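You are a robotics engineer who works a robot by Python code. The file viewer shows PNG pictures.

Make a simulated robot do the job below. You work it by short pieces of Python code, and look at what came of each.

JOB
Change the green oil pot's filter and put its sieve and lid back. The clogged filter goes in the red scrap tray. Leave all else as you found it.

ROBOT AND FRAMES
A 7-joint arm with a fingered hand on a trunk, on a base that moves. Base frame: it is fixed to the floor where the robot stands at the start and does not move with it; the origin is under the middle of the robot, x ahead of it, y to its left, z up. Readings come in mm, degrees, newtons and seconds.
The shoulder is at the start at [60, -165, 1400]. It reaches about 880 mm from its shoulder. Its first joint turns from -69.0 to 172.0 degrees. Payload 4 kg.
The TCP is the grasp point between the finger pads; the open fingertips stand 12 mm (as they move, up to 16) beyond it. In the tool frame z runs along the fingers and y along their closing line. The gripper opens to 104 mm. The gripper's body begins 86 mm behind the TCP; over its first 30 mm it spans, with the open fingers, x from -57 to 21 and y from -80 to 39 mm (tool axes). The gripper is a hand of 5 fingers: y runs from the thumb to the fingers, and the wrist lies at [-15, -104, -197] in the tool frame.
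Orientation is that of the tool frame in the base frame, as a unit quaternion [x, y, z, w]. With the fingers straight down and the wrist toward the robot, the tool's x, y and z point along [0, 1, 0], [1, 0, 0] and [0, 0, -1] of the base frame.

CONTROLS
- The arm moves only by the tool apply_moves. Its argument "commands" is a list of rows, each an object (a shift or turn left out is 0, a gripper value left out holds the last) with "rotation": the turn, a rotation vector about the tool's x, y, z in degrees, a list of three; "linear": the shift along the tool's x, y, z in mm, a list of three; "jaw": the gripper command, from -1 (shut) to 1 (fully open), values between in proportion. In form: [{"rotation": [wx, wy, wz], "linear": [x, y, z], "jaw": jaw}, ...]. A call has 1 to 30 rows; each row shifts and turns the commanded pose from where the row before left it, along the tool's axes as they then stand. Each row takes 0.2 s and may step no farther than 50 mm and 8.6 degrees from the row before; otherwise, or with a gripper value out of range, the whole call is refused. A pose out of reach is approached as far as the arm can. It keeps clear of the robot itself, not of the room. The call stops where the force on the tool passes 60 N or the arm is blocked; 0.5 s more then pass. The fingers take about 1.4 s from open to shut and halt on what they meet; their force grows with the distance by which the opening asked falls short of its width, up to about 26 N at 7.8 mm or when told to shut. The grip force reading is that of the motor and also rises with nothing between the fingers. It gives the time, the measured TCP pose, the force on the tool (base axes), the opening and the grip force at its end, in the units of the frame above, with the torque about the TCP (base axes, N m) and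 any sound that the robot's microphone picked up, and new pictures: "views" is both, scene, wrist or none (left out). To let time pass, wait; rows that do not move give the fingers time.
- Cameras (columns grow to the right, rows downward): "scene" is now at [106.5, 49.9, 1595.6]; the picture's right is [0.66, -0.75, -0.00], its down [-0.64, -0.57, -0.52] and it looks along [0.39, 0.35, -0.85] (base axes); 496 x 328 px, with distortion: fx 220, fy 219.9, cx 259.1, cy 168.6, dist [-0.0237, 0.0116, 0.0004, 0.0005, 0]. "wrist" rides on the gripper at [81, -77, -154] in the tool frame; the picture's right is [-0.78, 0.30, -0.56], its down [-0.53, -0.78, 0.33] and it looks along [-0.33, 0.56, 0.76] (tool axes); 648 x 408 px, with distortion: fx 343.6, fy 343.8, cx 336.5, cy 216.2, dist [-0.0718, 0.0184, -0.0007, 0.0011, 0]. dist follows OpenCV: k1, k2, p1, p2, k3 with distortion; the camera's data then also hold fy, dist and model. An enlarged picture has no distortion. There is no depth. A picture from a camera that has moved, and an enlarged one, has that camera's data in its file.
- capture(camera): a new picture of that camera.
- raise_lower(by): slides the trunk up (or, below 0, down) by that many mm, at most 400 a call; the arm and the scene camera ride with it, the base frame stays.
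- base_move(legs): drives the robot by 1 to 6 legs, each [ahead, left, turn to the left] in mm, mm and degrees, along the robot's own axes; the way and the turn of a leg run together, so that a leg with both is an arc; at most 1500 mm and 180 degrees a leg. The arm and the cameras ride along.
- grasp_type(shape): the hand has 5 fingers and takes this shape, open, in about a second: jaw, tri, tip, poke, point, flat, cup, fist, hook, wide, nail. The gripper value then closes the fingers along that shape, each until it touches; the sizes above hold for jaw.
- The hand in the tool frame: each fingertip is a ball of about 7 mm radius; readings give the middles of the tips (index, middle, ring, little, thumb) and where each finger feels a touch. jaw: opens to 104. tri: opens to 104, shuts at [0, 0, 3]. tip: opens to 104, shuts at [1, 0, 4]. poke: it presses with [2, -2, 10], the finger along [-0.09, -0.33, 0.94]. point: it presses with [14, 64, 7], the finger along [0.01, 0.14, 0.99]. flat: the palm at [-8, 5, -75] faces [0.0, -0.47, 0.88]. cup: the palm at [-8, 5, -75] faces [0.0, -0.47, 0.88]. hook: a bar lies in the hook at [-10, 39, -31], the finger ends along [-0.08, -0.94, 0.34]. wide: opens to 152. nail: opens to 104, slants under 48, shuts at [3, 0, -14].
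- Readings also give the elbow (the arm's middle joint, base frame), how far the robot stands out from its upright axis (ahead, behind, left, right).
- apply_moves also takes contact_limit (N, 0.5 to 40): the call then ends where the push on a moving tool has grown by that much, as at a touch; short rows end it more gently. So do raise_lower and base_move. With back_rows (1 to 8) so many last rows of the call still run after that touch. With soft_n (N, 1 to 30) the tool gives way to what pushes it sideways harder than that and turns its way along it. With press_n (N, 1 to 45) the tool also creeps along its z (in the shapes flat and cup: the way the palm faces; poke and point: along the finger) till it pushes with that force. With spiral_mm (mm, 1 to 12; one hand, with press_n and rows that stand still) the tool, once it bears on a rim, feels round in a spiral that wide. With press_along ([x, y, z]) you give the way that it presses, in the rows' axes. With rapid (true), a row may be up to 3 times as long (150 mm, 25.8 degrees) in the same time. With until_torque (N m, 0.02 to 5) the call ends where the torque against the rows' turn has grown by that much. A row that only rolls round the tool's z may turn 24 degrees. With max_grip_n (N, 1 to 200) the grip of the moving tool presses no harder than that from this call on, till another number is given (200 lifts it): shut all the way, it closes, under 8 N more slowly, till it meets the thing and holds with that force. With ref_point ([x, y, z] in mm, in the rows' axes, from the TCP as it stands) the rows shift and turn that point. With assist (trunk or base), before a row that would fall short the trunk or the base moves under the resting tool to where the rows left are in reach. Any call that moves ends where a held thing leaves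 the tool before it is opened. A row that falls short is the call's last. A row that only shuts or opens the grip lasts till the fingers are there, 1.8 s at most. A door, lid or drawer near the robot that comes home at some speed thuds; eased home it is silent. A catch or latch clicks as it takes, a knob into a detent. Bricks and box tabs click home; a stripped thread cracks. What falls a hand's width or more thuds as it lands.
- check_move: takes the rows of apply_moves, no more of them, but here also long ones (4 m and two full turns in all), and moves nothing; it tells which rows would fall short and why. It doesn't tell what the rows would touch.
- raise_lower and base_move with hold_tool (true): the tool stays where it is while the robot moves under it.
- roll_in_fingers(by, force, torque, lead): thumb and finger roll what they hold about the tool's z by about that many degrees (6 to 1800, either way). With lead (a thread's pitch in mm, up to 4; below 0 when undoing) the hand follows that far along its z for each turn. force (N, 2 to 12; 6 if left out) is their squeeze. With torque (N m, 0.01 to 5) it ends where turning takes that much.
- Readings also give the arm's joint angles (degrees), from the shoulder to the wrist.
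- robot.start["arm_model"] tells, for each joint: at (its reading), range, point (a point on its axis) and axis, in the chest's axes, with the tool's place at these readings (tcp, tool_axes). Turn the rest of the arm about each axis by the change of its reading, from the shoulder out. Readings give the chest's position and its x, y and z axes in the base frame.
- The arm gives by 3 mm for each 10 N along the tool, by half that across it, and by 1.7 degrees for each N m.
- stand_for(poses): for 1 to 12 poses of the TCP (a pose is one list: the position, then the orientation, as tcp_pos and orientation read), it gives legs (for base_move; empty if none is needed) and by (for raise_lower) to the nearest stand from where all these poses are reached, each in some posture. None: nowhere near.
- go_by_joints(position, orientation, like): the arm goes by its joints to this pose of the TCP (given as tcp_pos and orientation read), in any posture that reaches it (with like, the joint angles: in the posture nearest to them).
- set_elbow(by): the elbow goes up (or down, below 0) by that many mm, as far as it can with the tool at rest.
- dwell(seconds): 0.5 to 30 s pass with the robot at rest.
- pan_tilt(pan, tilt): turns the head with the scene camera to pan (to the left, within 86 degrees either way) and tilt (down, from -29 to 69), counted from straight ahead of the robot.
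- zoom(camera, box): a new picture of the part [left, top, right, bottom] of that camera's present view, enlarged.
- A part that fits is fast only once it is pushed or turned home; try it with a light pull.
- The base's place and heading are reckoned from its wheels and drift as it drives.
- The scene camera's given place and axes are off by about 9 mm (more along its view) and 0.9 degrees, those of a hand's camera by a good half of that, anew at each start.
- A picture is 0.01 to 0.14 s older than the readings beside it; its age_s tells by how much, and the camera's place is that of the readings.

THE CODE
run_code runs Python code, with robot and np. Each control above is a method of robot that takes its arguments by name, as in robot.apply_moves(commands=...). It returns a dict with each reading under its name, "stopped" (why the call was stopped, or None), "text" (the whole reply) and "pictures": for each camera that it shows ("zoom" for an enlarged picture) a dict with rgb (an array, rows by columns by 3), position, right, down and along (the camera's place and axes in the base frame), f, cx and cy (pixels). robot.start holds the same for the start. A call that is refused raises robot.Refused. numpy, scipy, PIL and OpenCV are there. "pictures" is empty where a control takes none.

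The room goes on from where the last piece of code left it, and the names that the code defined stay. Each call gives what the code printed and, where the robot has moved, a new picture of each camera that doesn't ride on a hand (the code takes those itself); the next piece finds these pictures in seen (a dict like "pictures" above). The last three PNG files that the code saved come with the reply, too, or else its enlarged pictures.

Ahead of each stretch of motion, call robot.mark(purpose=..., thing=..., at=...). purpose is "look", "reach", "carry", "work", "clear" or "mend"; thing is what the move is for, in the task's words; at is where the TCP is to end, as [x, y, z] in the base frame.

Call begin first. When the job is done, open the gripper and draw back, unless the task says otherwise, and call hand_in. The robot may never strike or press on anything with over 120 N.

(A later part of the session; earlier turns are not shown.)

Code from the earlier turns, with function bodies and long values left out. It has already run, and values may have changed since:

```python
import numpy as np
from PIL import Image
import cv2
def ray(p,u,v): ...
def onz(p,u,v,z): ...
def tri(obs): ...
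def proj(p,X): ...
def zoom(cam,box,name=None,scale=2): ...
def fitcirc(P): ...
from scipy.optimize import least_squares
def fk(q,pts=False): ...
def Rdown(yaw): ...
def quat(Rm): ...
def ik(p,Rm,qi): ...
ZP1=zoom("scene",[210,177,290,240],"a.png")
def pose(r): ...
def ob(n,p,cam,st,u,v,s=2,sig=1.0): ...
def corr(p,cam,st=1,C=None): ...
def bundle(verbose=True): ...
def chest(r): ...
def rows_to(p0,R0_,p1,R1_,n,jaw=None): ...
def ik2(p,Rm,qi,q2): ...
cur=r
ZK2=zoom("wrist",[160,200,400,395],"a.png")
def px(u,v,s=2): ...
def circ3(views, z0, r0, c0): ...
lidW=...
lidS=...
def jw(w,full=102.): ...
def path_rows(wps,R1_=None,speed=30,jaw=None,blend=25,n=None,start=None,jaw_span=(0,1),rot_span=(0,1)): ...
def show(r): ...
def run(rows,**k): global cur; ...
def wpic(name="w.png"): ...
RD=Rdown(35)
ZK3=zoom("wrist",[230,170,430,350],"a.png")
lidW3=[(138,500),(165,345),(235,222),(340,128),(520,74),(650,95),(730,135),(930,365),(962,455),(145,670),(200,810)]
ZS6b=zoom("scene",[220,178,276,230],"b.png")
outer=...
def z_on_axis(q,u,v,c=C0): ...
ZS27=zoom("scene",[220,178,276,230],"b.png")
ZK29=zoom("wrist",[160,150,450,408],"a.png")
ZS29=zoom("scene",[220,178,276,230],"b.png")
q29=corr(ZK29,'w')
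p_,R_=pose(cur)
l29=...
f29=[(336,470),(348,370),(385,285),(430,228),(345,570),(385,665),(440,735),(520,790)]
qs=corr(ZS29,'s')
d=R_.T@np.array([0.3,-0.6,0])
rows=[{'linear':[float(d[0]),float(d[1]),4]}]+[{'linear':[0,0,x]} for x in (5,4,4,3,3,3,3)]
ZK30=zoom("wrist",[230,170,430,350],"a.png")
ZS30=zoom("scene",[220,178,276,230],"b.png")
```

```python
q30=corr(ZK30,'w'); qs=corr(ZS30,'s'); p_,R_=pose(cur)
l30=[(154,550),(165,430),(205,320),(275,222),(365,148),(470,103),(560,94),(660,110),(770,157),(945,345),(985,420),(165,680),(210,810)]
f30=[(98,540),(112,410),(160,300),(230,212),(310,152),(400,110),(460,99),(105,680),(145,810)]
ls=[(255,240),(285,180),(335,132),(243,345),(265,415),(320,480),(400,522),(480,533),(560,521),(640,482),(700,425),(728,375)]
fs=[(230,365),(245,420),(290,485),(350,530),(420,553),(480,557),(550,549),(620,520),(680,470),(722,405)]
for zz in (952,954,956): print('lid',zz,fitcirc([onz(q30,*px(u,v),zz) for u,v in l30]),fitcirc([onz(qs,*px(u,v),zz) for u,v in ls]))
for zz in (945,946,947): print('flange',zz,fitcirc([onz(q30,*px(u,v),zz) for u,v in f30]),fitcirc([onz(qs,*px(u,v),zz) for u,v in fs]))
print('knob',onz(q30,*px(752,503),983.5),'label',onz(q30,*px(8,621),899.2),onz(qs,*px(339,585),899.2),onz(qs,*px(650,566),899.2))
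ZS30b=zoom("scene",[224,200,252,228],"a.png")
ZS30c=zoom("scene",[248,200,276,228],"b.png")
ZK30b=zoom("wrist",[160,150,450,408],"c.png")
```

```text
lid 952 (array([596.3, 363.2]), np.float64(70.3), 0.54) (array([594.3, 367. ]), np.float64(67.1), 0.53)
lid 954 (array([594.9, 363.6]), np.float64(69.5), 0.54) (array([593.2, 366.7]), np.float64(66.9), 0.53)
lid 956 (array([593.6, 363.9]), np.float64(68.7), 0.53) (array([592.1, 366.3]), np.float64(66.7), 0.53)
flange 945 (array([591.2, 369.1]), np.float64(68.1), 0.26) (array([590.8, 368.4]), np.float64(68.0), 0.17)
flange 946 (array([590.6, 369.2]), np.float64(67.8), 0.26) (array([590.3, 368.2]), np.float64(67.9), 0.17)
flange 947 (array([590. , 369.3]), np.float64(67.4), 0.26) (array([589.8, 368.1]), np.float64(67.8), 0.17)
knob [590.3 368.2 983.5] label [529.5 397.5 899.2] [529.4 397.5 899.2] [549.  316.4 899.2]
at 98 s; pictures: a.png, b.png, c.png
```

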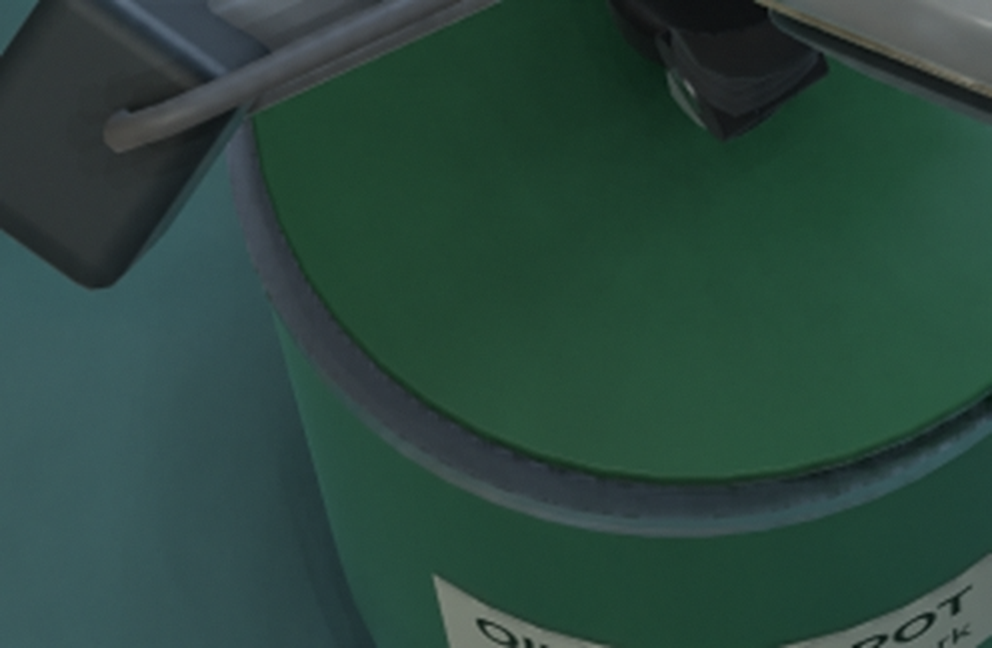

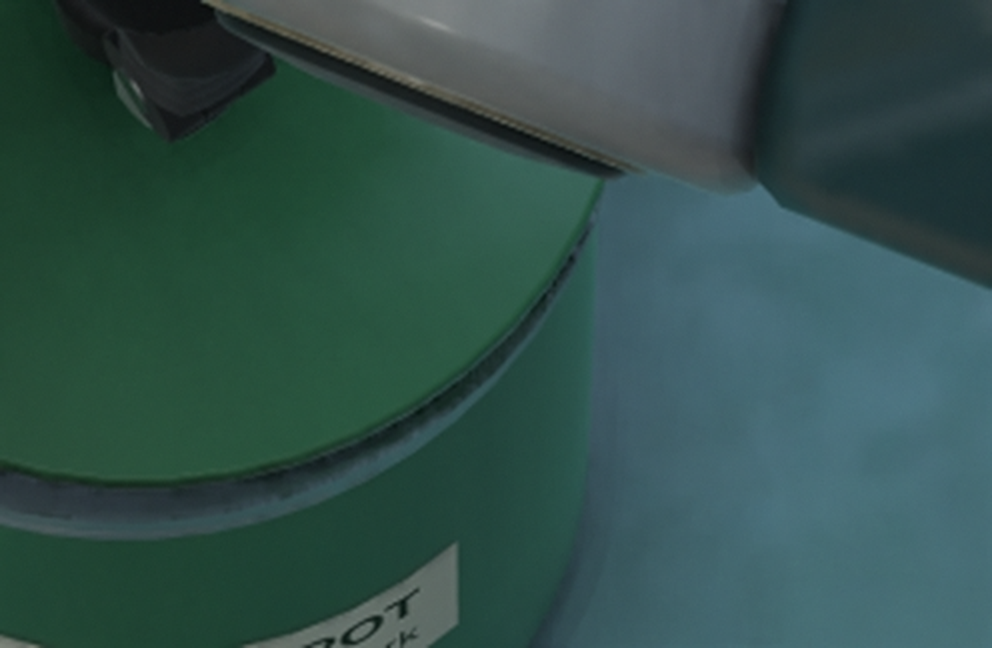

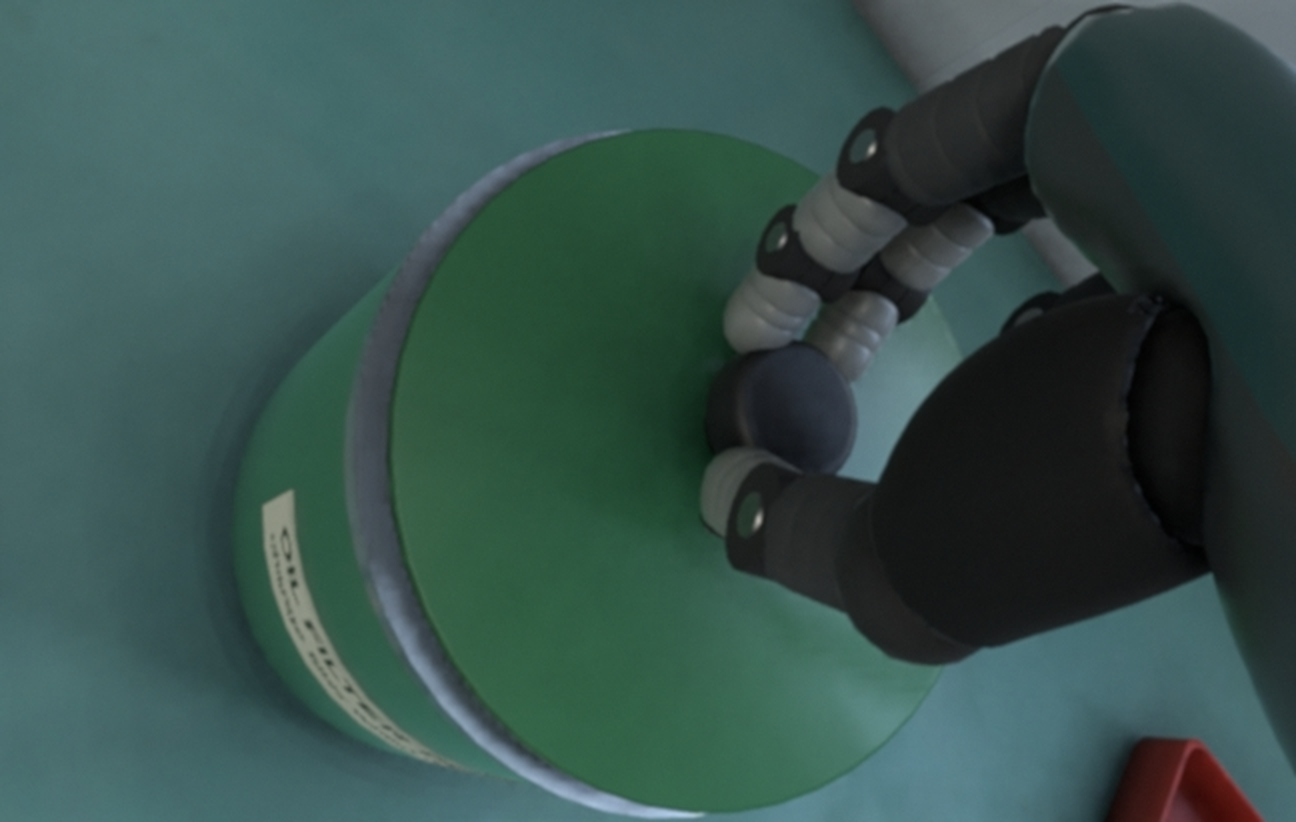

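```python
def circ_tilt(views,x0,r=None):
    def f(x):
        n=np.array([x[3],x[4],1.]); n/=np.linalg.norm(n); out=[]
        for p,cam,uv in views:
            q=corr(p,cam)
            for u,v in uv:
                o,d=ray(q,*px(u,v)); X=o+d*((x[:3]-o)@n)/(d@n)
                out.append(np.linalg.norm(X-x[:3])-(r or x[5]))
        return out
    s=least_squares(f,list(x0)+[0,0]+([] if r else [67])); x=s.x.copy(); x[3:5]=np.degrees(x[3:5])
    return x,round(float(np.std(s.fun)),2)
l30b=[(393,460),(403,360),(432,278),(480,210),(545,162),(610,135),(670,128),(745,141),(812,172),(935,300),(960,355),(405,560),(445,655),(510,735),(600,793),(700,811),(790,797),(870,755),(940,672)]
lsb=[(255,120),(278,220),(330,310),(410,390),(510,445),(610,472),(700,479),(800,470),(900,440),(985,395)]
lsc=[(5,463),(130,481),(260,463),(380,418),(480,350),(555,265),(598,188)]
print('lid now',circ_tilt([(ZK30b,'w',l30b),(ZS30,'s',ls),(ZS30b,'s',lsb),(ZS30c,'s',lsc)],(590,368,955)))
print('lid now r',circ_tilt([(ZK30b,'w',l30b),(ZS30,'s',ls),(ZS30b,'s',lsb),(ZS30c,'s',lsc)],(590,368,955),66.5))
ls29=[(233,215),(275,148),(330,105),(222,335),(250,410),(310,470),(390,506),(470,517),(560,503),(640,460),(700,395),(727,338)]
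print('lid before',circ_tilt([(ZK29,'w',l29),(ZS29,'s',ls29)],(590,368,971)))
print('lid orig',circ_tilt([(ZK2,'w',lidW),(ZP1,'s',lidS),(ZK3,'w',lidW3)],(590,368,950)))
f30b=[(351,460),(362,355),(398,270),(455,202),(520,157),(600,131),(362,565),(400,660),(470,745),(560,795),(640,816)]
print('flange',circ3([(ZK30b,'w',f30b),(ZS30,'s',fs)],946,68,(589,369)))
```

```text
lid now (array([593.5, 366.6, 954.7,  -3.4,   1.4,  66.5]), 0.28)
lid now r (array([593.5, 366.6, 954.7,  -3.4,   1.4]), 0.28)
lid before (array([592.2, 369.2, 966.5,  -0. ,  -1.5,  67.2]), 0.52)
lid orig (array([589.2, 368.8, 949.9,  -0.1,  -1.2,  66.8]), 0.53)
flange (array([590.9, 368.6, 945.2,  68.3]), 0.37)
at 98 s; pictures: none, as the robot has not moved
```

```python
robot.mark(purpose="work",thing="lid of the green oil pot",at=[586.5,372.5,974.5])
d=R_.T@np.array([-2.2,1.7,0])
rows=[{'linear':[float(d[0]/2),float(d[1]/2),0]}]*2+[{'linear':[0,0,x]} for x in (1,1.5,1.5,1.5,1.5,1.5)]
run(rows,contact_limit=5)
ZK31=zoom("wrist",[160,150,450,408],"a.png")
ZS31=zoom("scene",[220,178,276,230],"b.png")
```

```text
clock: 99.5
tcp_pos: [587.8, 372.2, 979.7]
orientation: [0.461, 0.887, -0.001, 0.003]
ft_force: [0.0, -0.1, -0.2]
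moment: [0.01, -0.04, -0.01]
gripper_width: 19.9
grasp_force: 13.9
fingertips: [[8.0, 13.2, 3.0], [-10.0, 17.5, 2.6], [-24.7, -3.1, -65.3], [-37.1, -6.3, -69.5], [-0.5, -17.7, 2.6]]
touch: [[5.3, 9.0, 3.3], [-9.2, 12.9, 3.7], -, -, [-1.2, -12.8, 3.0]]
joint angles: [26.5, 36.1, -52.2, 111.0, 16.1, -71.1, 47.0]
elbow: [435.0, -8.1, 1155.3]
joints allow a turn about the tool's z of: [90.0, -220.0]
stopped in row 6: the force on the tool changed by as much as was asked; the commanded pose now lies on the row's line, as far along as the tool got
at 99 s; pictures: scene, a.png, b.png
```

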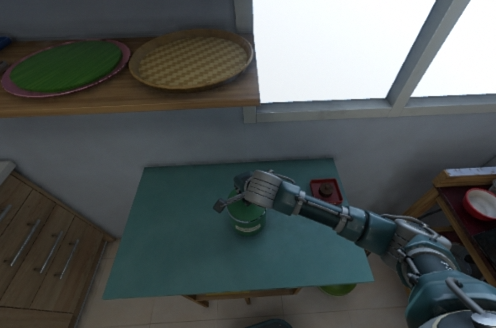

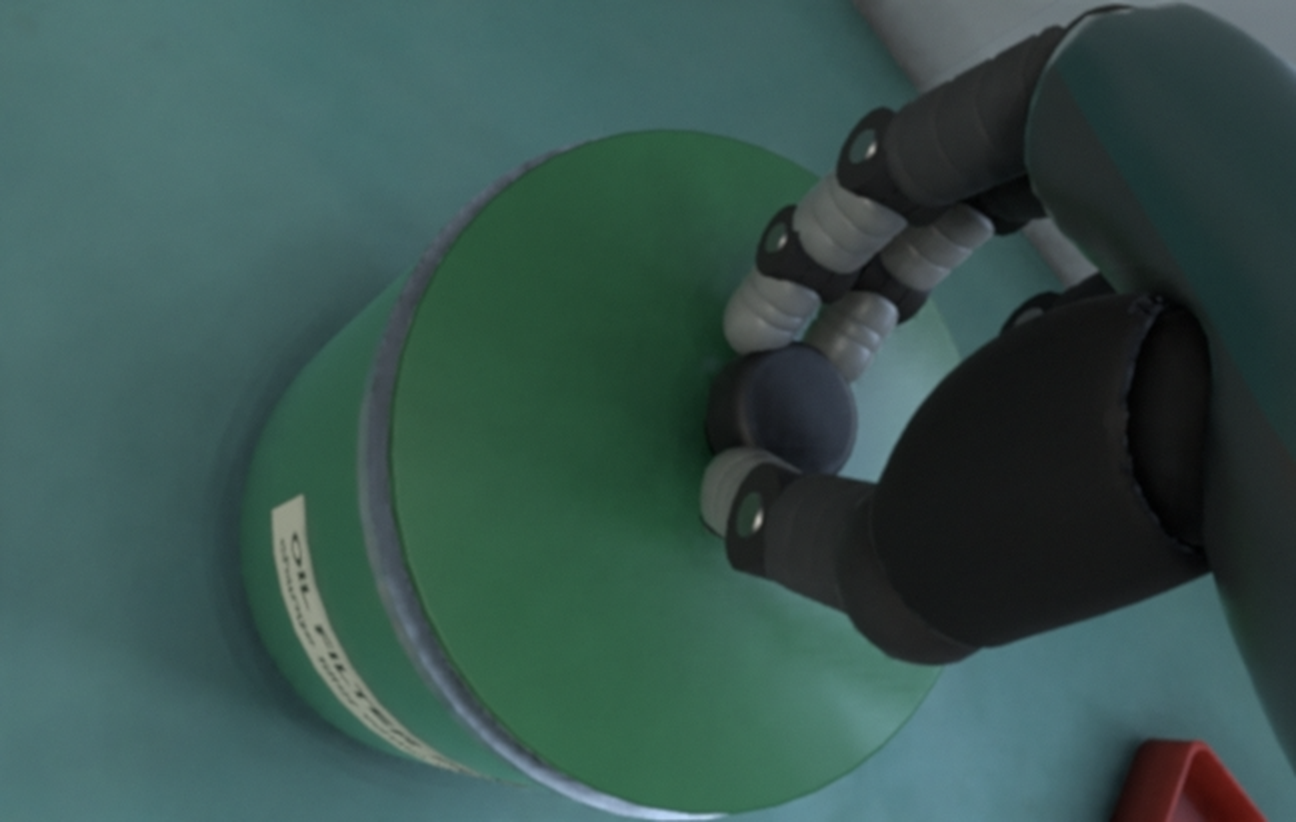

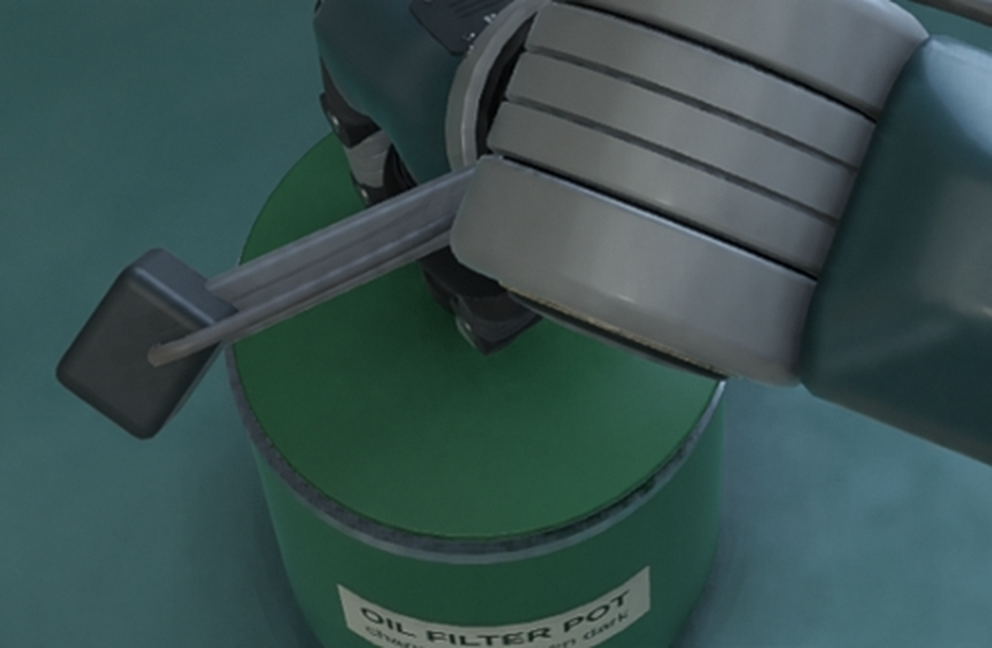

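```python
from scipy.ndimage import map_coordinates, gaussian_filter
def circle_pts(x,r,ang):
    n=np.array([np.radians(x[3]),np.radians(x[4]),1.]); n/=np.linalg.norm(n)
    a=np.cross([0,1,0],n); a/=np.linalg.norm(a); b=np.cross(n,a)
    return x[:3]+r*(np.outer(np.cos(ang),a)+np.outer(np.sin(ang),b))
def draw(p,cam,items,name):
    im=cv2.resize(np.clip(p['rgb'].astype(float)*1.5,0,255).astype(np.uint8),None,fx=2,fy=2,interpolation=cv2.INTER_CUBIC)
    for pts,col in items:
        for u,v in proj(corr(p,cam),pts): cv2.circle(im,(int(round(u*2+.5)),int(round(v*2+.5))),1,col,-1)
    Image.fromarray(im).save(name)
l31=[(393,460),(403,360),(432,278),(480,210),(545,163),(610,136),(670,129),(745,142),(812,173),(935,302),(958,355),(405,560),(445,655),(510,735),(600,794),(700,812),(790,798),(870,756),(940,672)]
ls31=[(243,258),(275,188),(330,135),(234,350),(258,420),(315,485),(395,527),(475,538),(555,526),(635,486),(690,432),(718,382)]
f31=[(364,460),(375,355),(410,272),(465,205),(525,165),(375,565),(412,660),(480,747),(570,800),(650,820)]
fs31=[(227,365),(242,420),(288,485),(350,531),(420,553),(480,557),(550,548),(620,519),(680,466),(722,395)]
xl,e=circ_tilt([(ZK31,'w',l31),(ZS31,'s',ls31)],(590,368,955)); print('lid',xl,e)
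xf,e=circ3([(ZK31,'w',f31),(ZS31,'s',fs31)],946,68,(589,369)); print('flange',xf,e)
print('label',onz(corr(ZK31,'w'),*px(303,494),899.2),onz(corr(ZS31,'s'),*px(338,584),899.2))
ang=np.radians(np.arange(0,360,4))
it=[(circle_pts(xl,xl[5],ang),(255,0,0)),(circle_pts(np.r_[xf[:3],0,0],xf[3],ang),(255,255,0))]
draw(ZK31,'w',it,'a.png');draw(ZS31,'s',it,'b.png')
ZK31c=zoom("wrist",[230,170,430,350],"c.png")
```

```text
lid [592.  368.  954.1  -3.2   1.   66.4] 0.24
flange [589.9 368.8 945.5  67.7] 0.26
label [529.6 397.5 899.2] [529.5 397.6 899.2]
at 99 s; pictures: a.png, b.png, c.png
```

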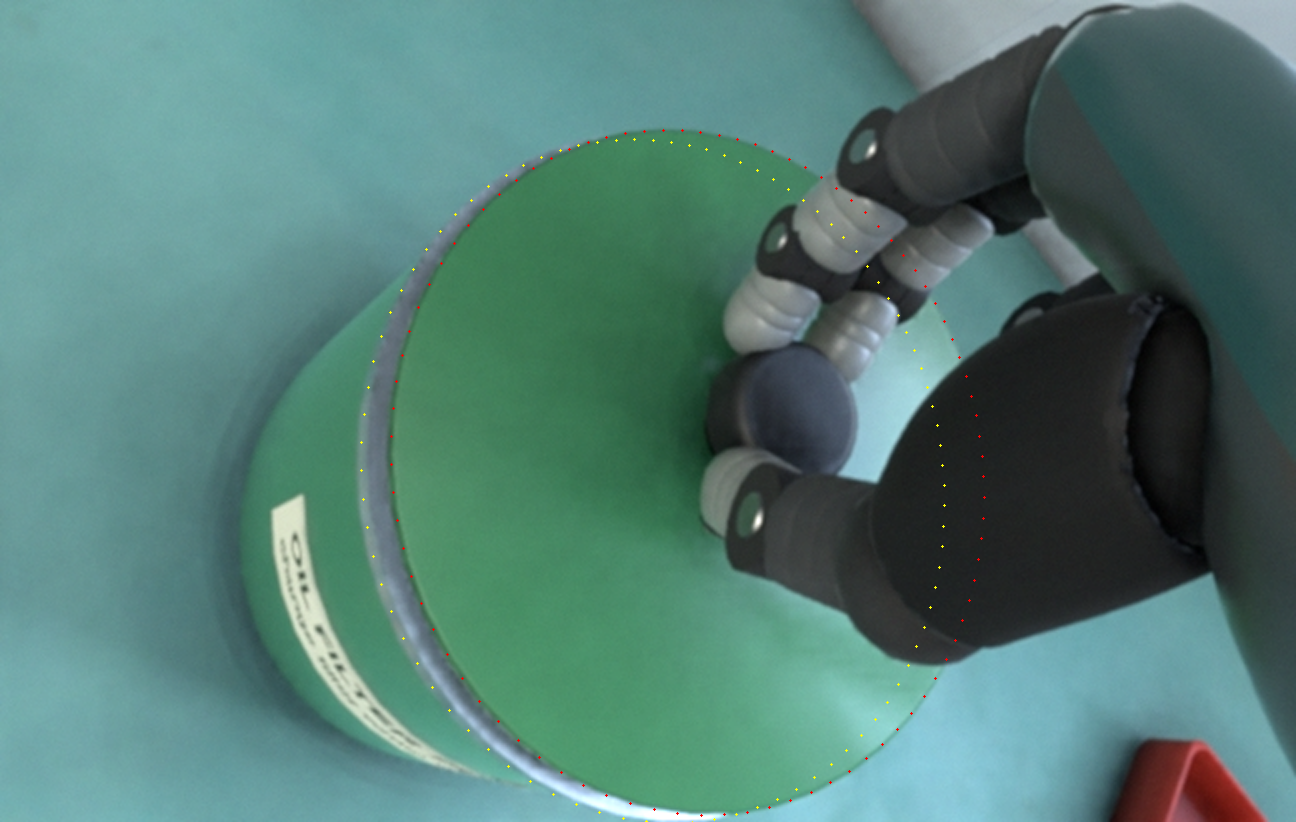

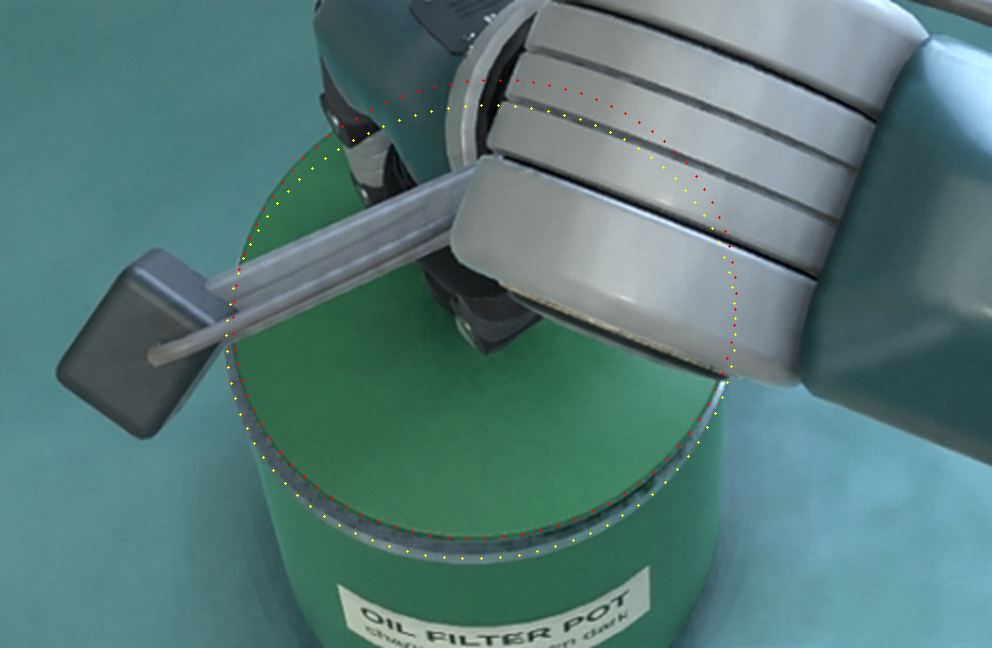

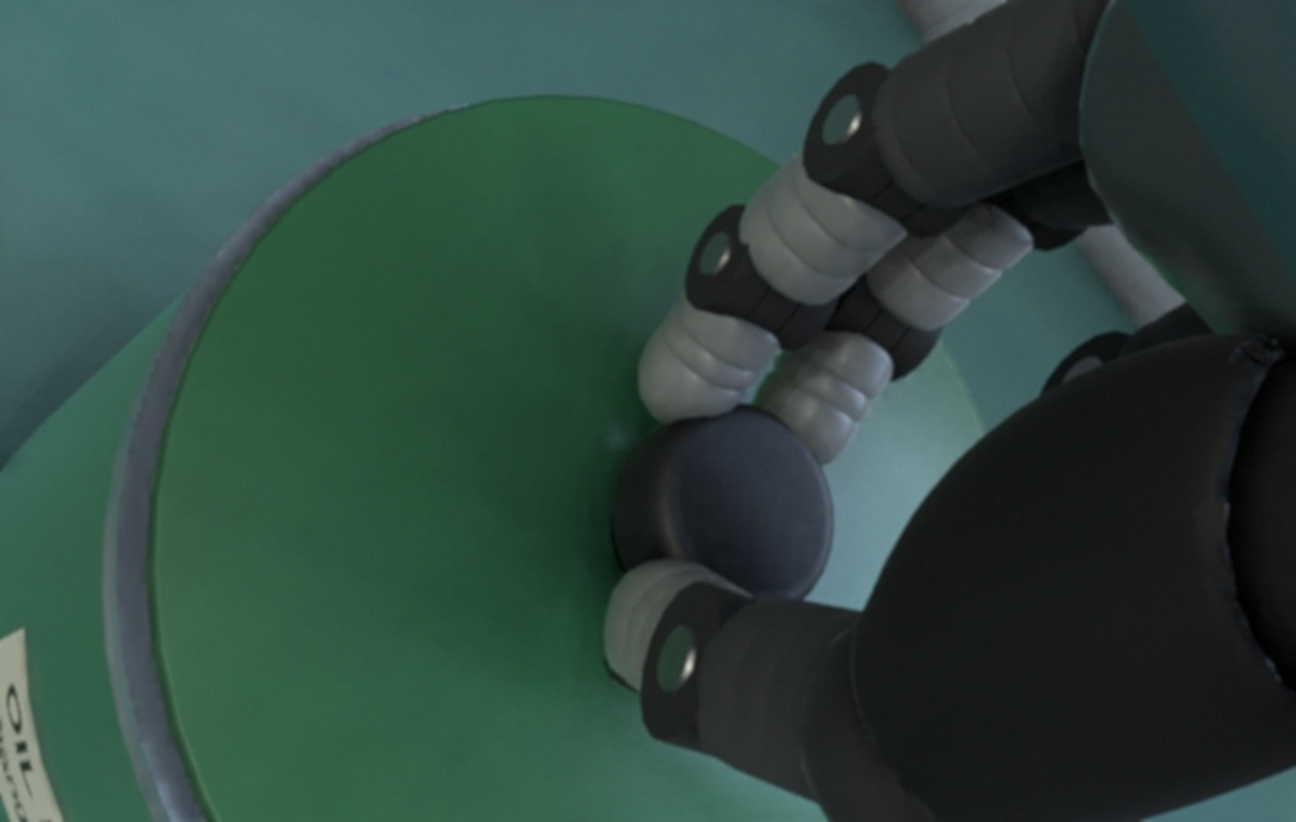

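```python
p_,R_=pose(cur)
d=R_.T@np.array([-2.5,0.9,0]); w=R_.T@np.array([1.3,3.1,0])/3
ref=R_.T@(xl[:3]-p_)
rows=[{'linear':[float(d[0]/2),float(d[1]/2),0]}]*2+[{'rotation':w.tolist(),'linear':[0,0,1.1]}]*3+[{'linear':[0,0,1.3]}]*5
run(rows,contact_limit=6,ref_point=ref.tolist())
ZK32=zoom("wrist",[160,150,450,408],"a.png")
ZS32=zoom("scene",[220,178,276,230],"b.png")
```

```text
clock: 101.9
tcp_pos: [587.1, 373.7, 976.9]
orientation: [0.461, 0.887, 0.0, -0.025]
ft_force: [0.1, -0.8, -0.8]
moment: [0.01, -0.05, 0.01]
gripper_width: 18.0
grasp_force: 14.2
fingertips: [[8.4, 12.8, 4.3], [-9.9, 18.1, 4.7], [-24.7, -3.1, -65.3], [-37.1, -6.3, -69.5], [-1.2, -17.6, 2.8]]
touch: [[5.4, 9.6, 4.5], [-9.8, 13.0, 3.4], -, -, [-2.7, -11.5, 3.4]]
joint angles: [26.2, 36.5, -51.1, 110.0, 19.6, -69.3, 46.4]
elbow: [433.6, -13.3, 1153.2]
joints allow a turn about the tool's z of: [70.0, -210.0]
stopped in row 10: the force on the tool changed by as much as was asked; the commanded pose now lies on the row's line, as far along as the tool got
at 102 s; pictures: scene, a.png, b.png
```

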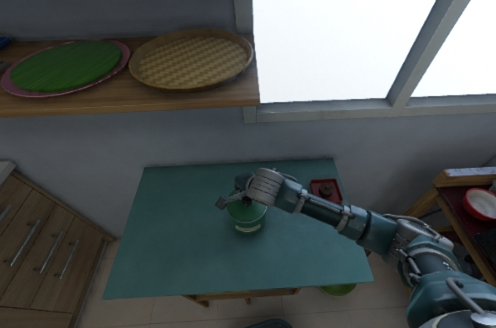

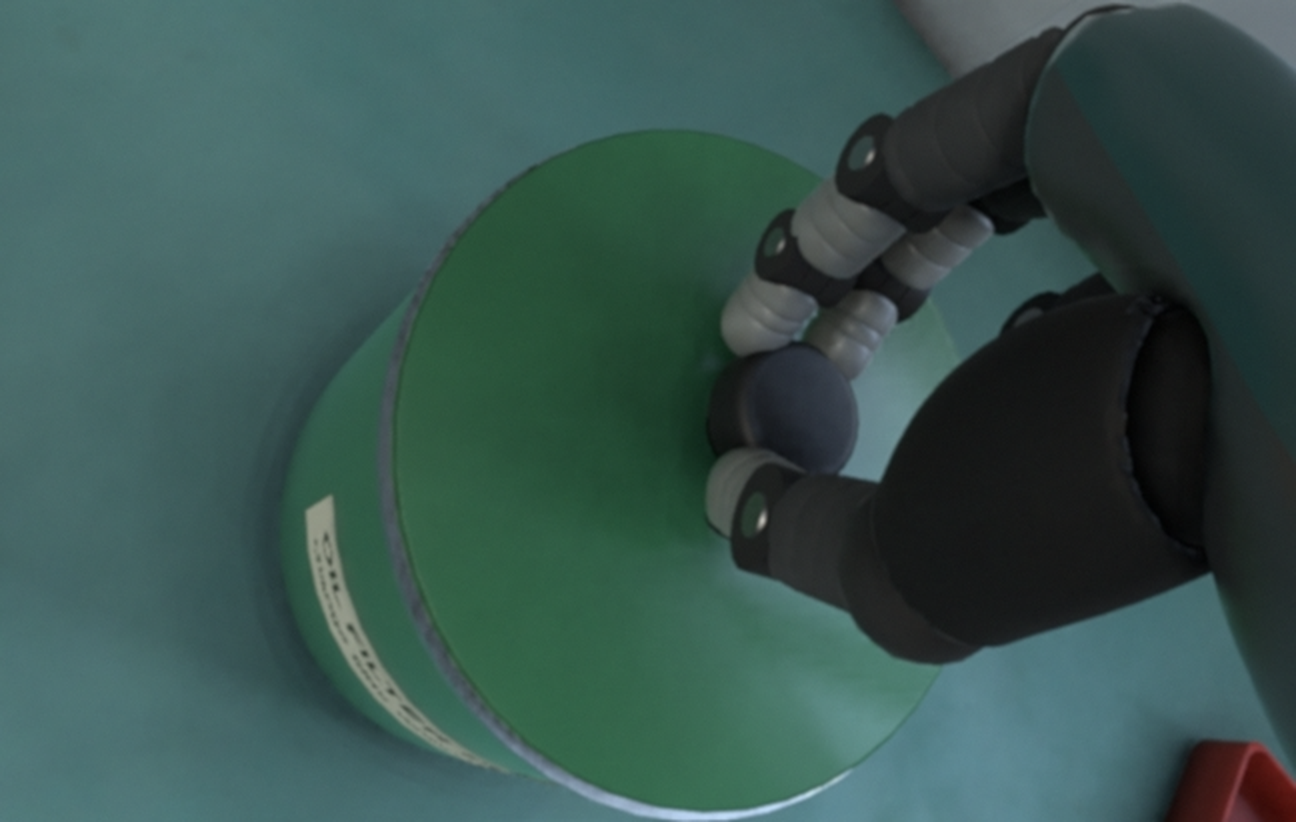

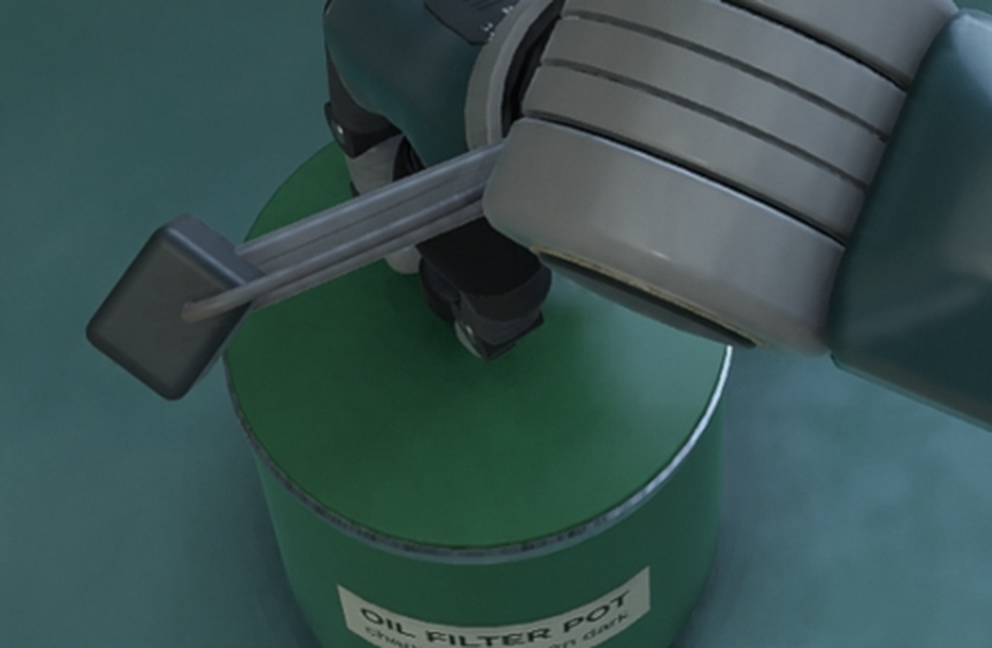

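```python
l32=[(397,460),(405,360),(434,278),(481,210),(545,163),(610,136),(670,129),(745,142),(812,173),(935,302),(958,355),(408,560),(448,655),(512,735),(600,792),(700,810),(790,796),(870,755),(940,670)]
ls32=[(243,245),(280,185),(330,143),(228,355),(252,428),(312,494),(392,536),(475,547),(555,536),(635,496),(692,438),(725,350)]
xl,e=circ_tilt([(ZK32,'w',l32),(ZS32,'s',ls32)],(590,368,950)); print('lid',xl,e)
print('label',onz(corr(ZK32,'w'),*px(332,495),899.2))
print('knob',onz(corr(ZK32,'w'),*px(805,409),977.8))
```

```text
lid [589.3 369.2 950.8  -0.   -1.3  66.4] 0.42
label [528.8 397.2 899.2]
knob [588.9 369.7 977.8]
at 102 s; pictures: none, as the robot has not moved
```

```python
run([{},{},{}],press_n=8)
z_press=cur['tcp_pos'][2]
assert z_press>972
robot.mark(purpose="clear",thing="lid of the green oil pot",at=[500,230,1040])
run([{'linear':[0,0,-2.5]},{'jaw':jw(50)}])
p_,R_=pose(cur)
rows=path_rows([(p_[0],p_[1],1040),(500,230,1040)],RD,speed=32,blend=35,jaw=(jw(50),1),jaw_span=(0.1,.8))
ck=robot.check_move(commands=rows)['text']; print(ck)
assert ck.startswith('every row')
run(rows)
ZS33=zoom("scene",[210,177,290,240],"a.png")
ZS33b=zoom("scene",[170,150,370,290],"b.png")
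W33=wpic()
```

```text
clock: 102.6
tcp_pos: [586.9, 373.1, 975.9]
orientation: [0.461, 0.887, -0.004, -0.024]
ft_force: [0.9, -1.1, 6.0]
mean force: [-0.03, 0.41, 4.02]
moment: [0.01, -0.06, -0.03]
gripper_width: 18.1
grasp_force: 13.9
fingertips: [[8.4, 12.8, 4.3], [-10.3, 17.6, 2.2], [-24.7, -3.1, -65.3], [-37.1, -6.3, -69.5], [-1.2, -17.6, 2.8]]
touch: [[4.9, 10.6, 4.4], [-9.0, 13.4, 4.4], -, -, [-1.8, -12.1, 2.5]]
joint angles: [26.3, 36.3, -51.2, 109.7, 19.8, -69.6, 46.2]
elbow: [434.4, -11.9, 1153.9]
joints allow a turn about the tool's z of: [90.0, -210.0]
clock: 104.4
tcp_pos: [585.8, 372.7, 974.1]
orientation: [0.46, 0.888, -0.006, -0.026]
ft_force: [0.4, -0.5, -0.5]
moment: [-0.04, 0.01, -0.03]
gripper_width: 50.7
grasp_force: 0.0
fingertips: [[8.4, 31.7, 3.6], [-7.7, 31.8, 3.3], [-24.8, -7.1, -55.3], [-36.8, -8.0, -63.6], [0.2, -33.1, 2.8]]
joint angles: [26.2, 36.3, -51.2, 109.8, 20.0, -69.8, 46.2]
elbow: [436.5, -11.6, 1154.9]
joints allow a turn about the tool's z of: [90.0, -210.0]
every row is in reach
fingertips at the last pose, as now bent (base frame): [[522.0, 255.0, 1036.0], [531.0, 242.0, 1036.0], [509.0, 206.0, 1095.0], [515.0, 195.0, 1103.0], [473.0, 211.0, 1037.0]]
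clock: 106.9
tcp_pos: [499.9, 230.5, 1041.0]
orientation: [0.461, 0.887, 0.002, 0.0]
ft_force: [0.5, 0.3, 0.6]
moment: [0.0, -0.01, 0.0]
gripper_width: 98.4
grasp_force: 0.1
fingertips: [[9.2, 58.1, 3.4], [-8.1, 58.4, 3.9], [-24.8, -7.1, -55.3], [-37.3, -7.6, -62.0], [0.1, -60.0, 1.9]]
joint angles: [7.1, 65.6, -42.6, 141.5, 17.4, -68.2, 58.6]
elbow: [390.3, -158.5, 1253.4]
joints allow a turn about the tool's z of: [50.0, -250.0]
at 107 s; pictures: scene, a.png, b.png, w.png
```

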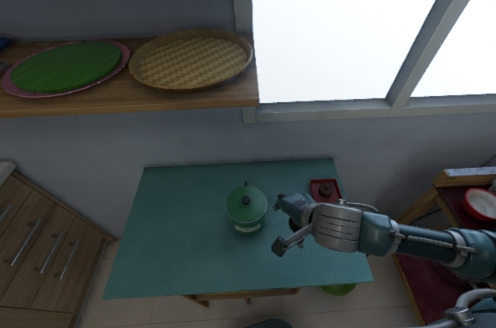

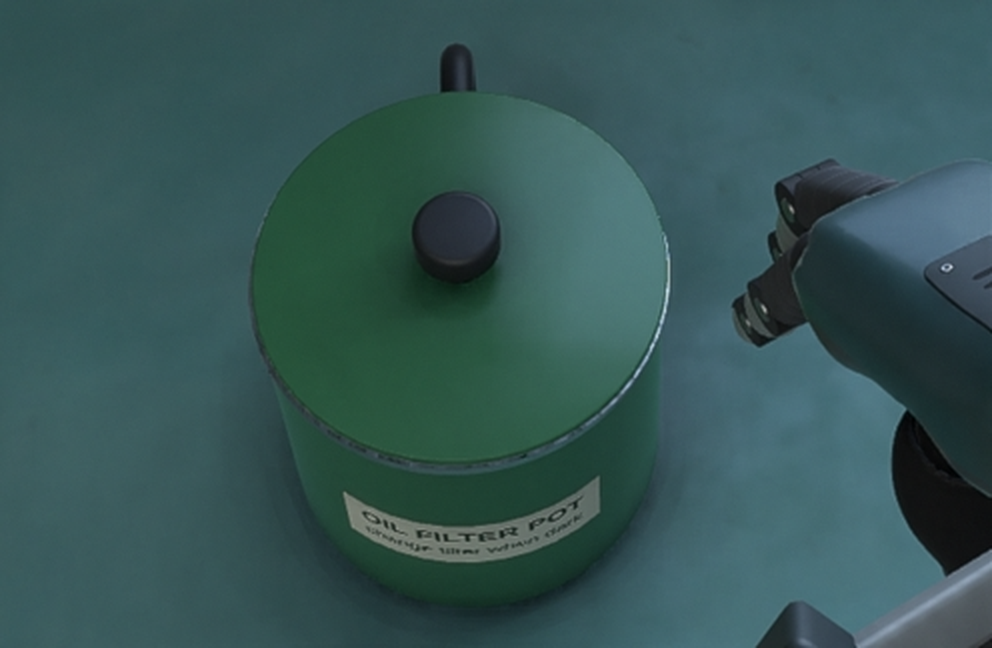

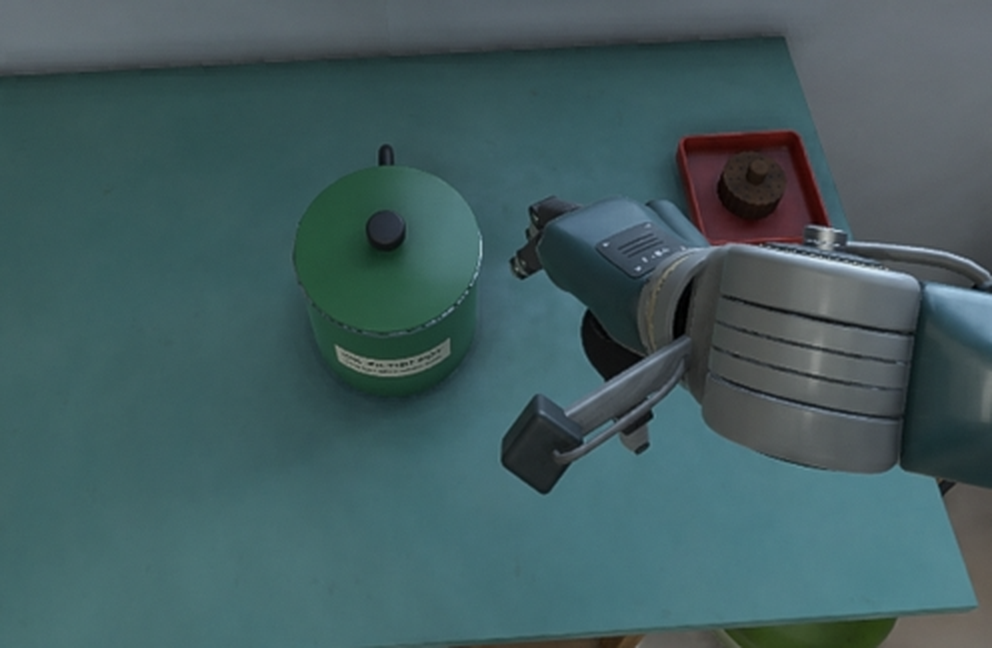

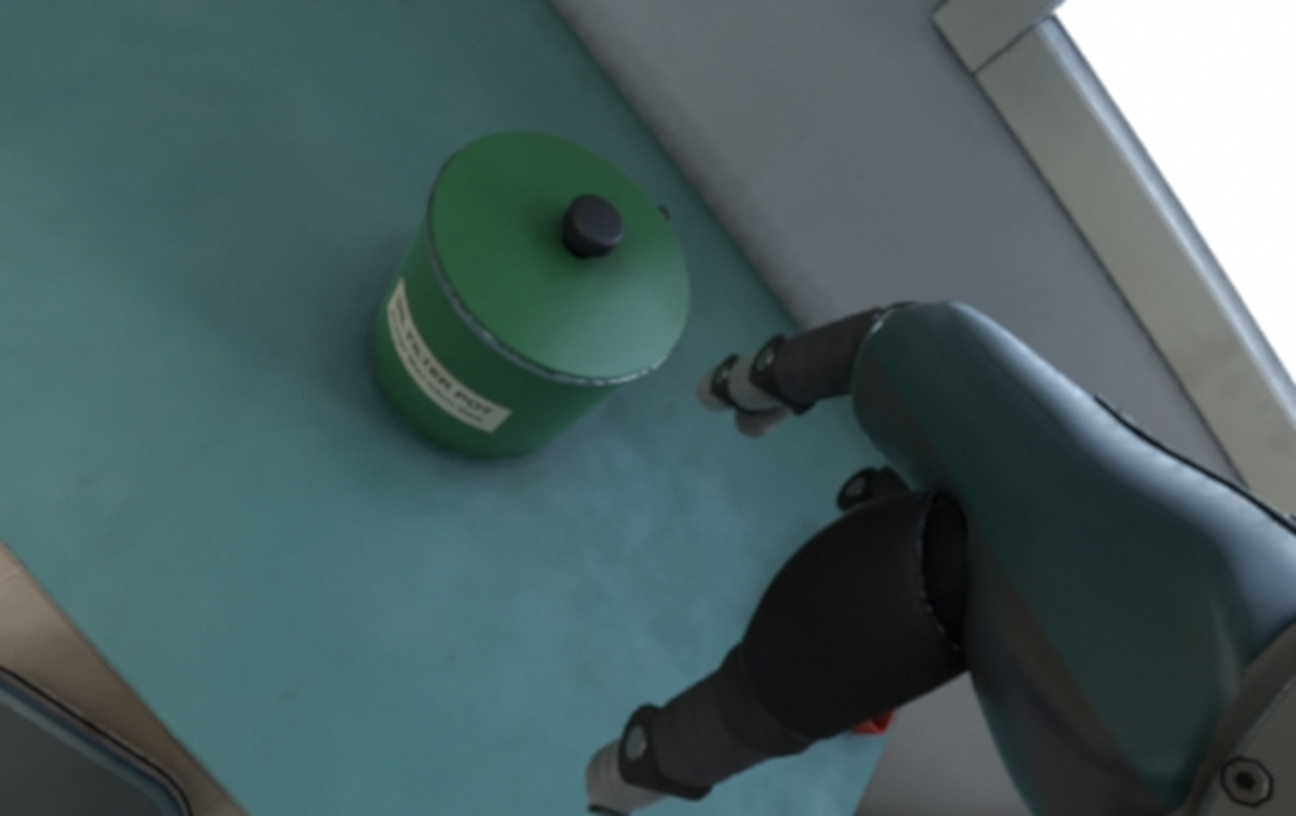

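Request:
hand_in()

```text
Handed in.
```

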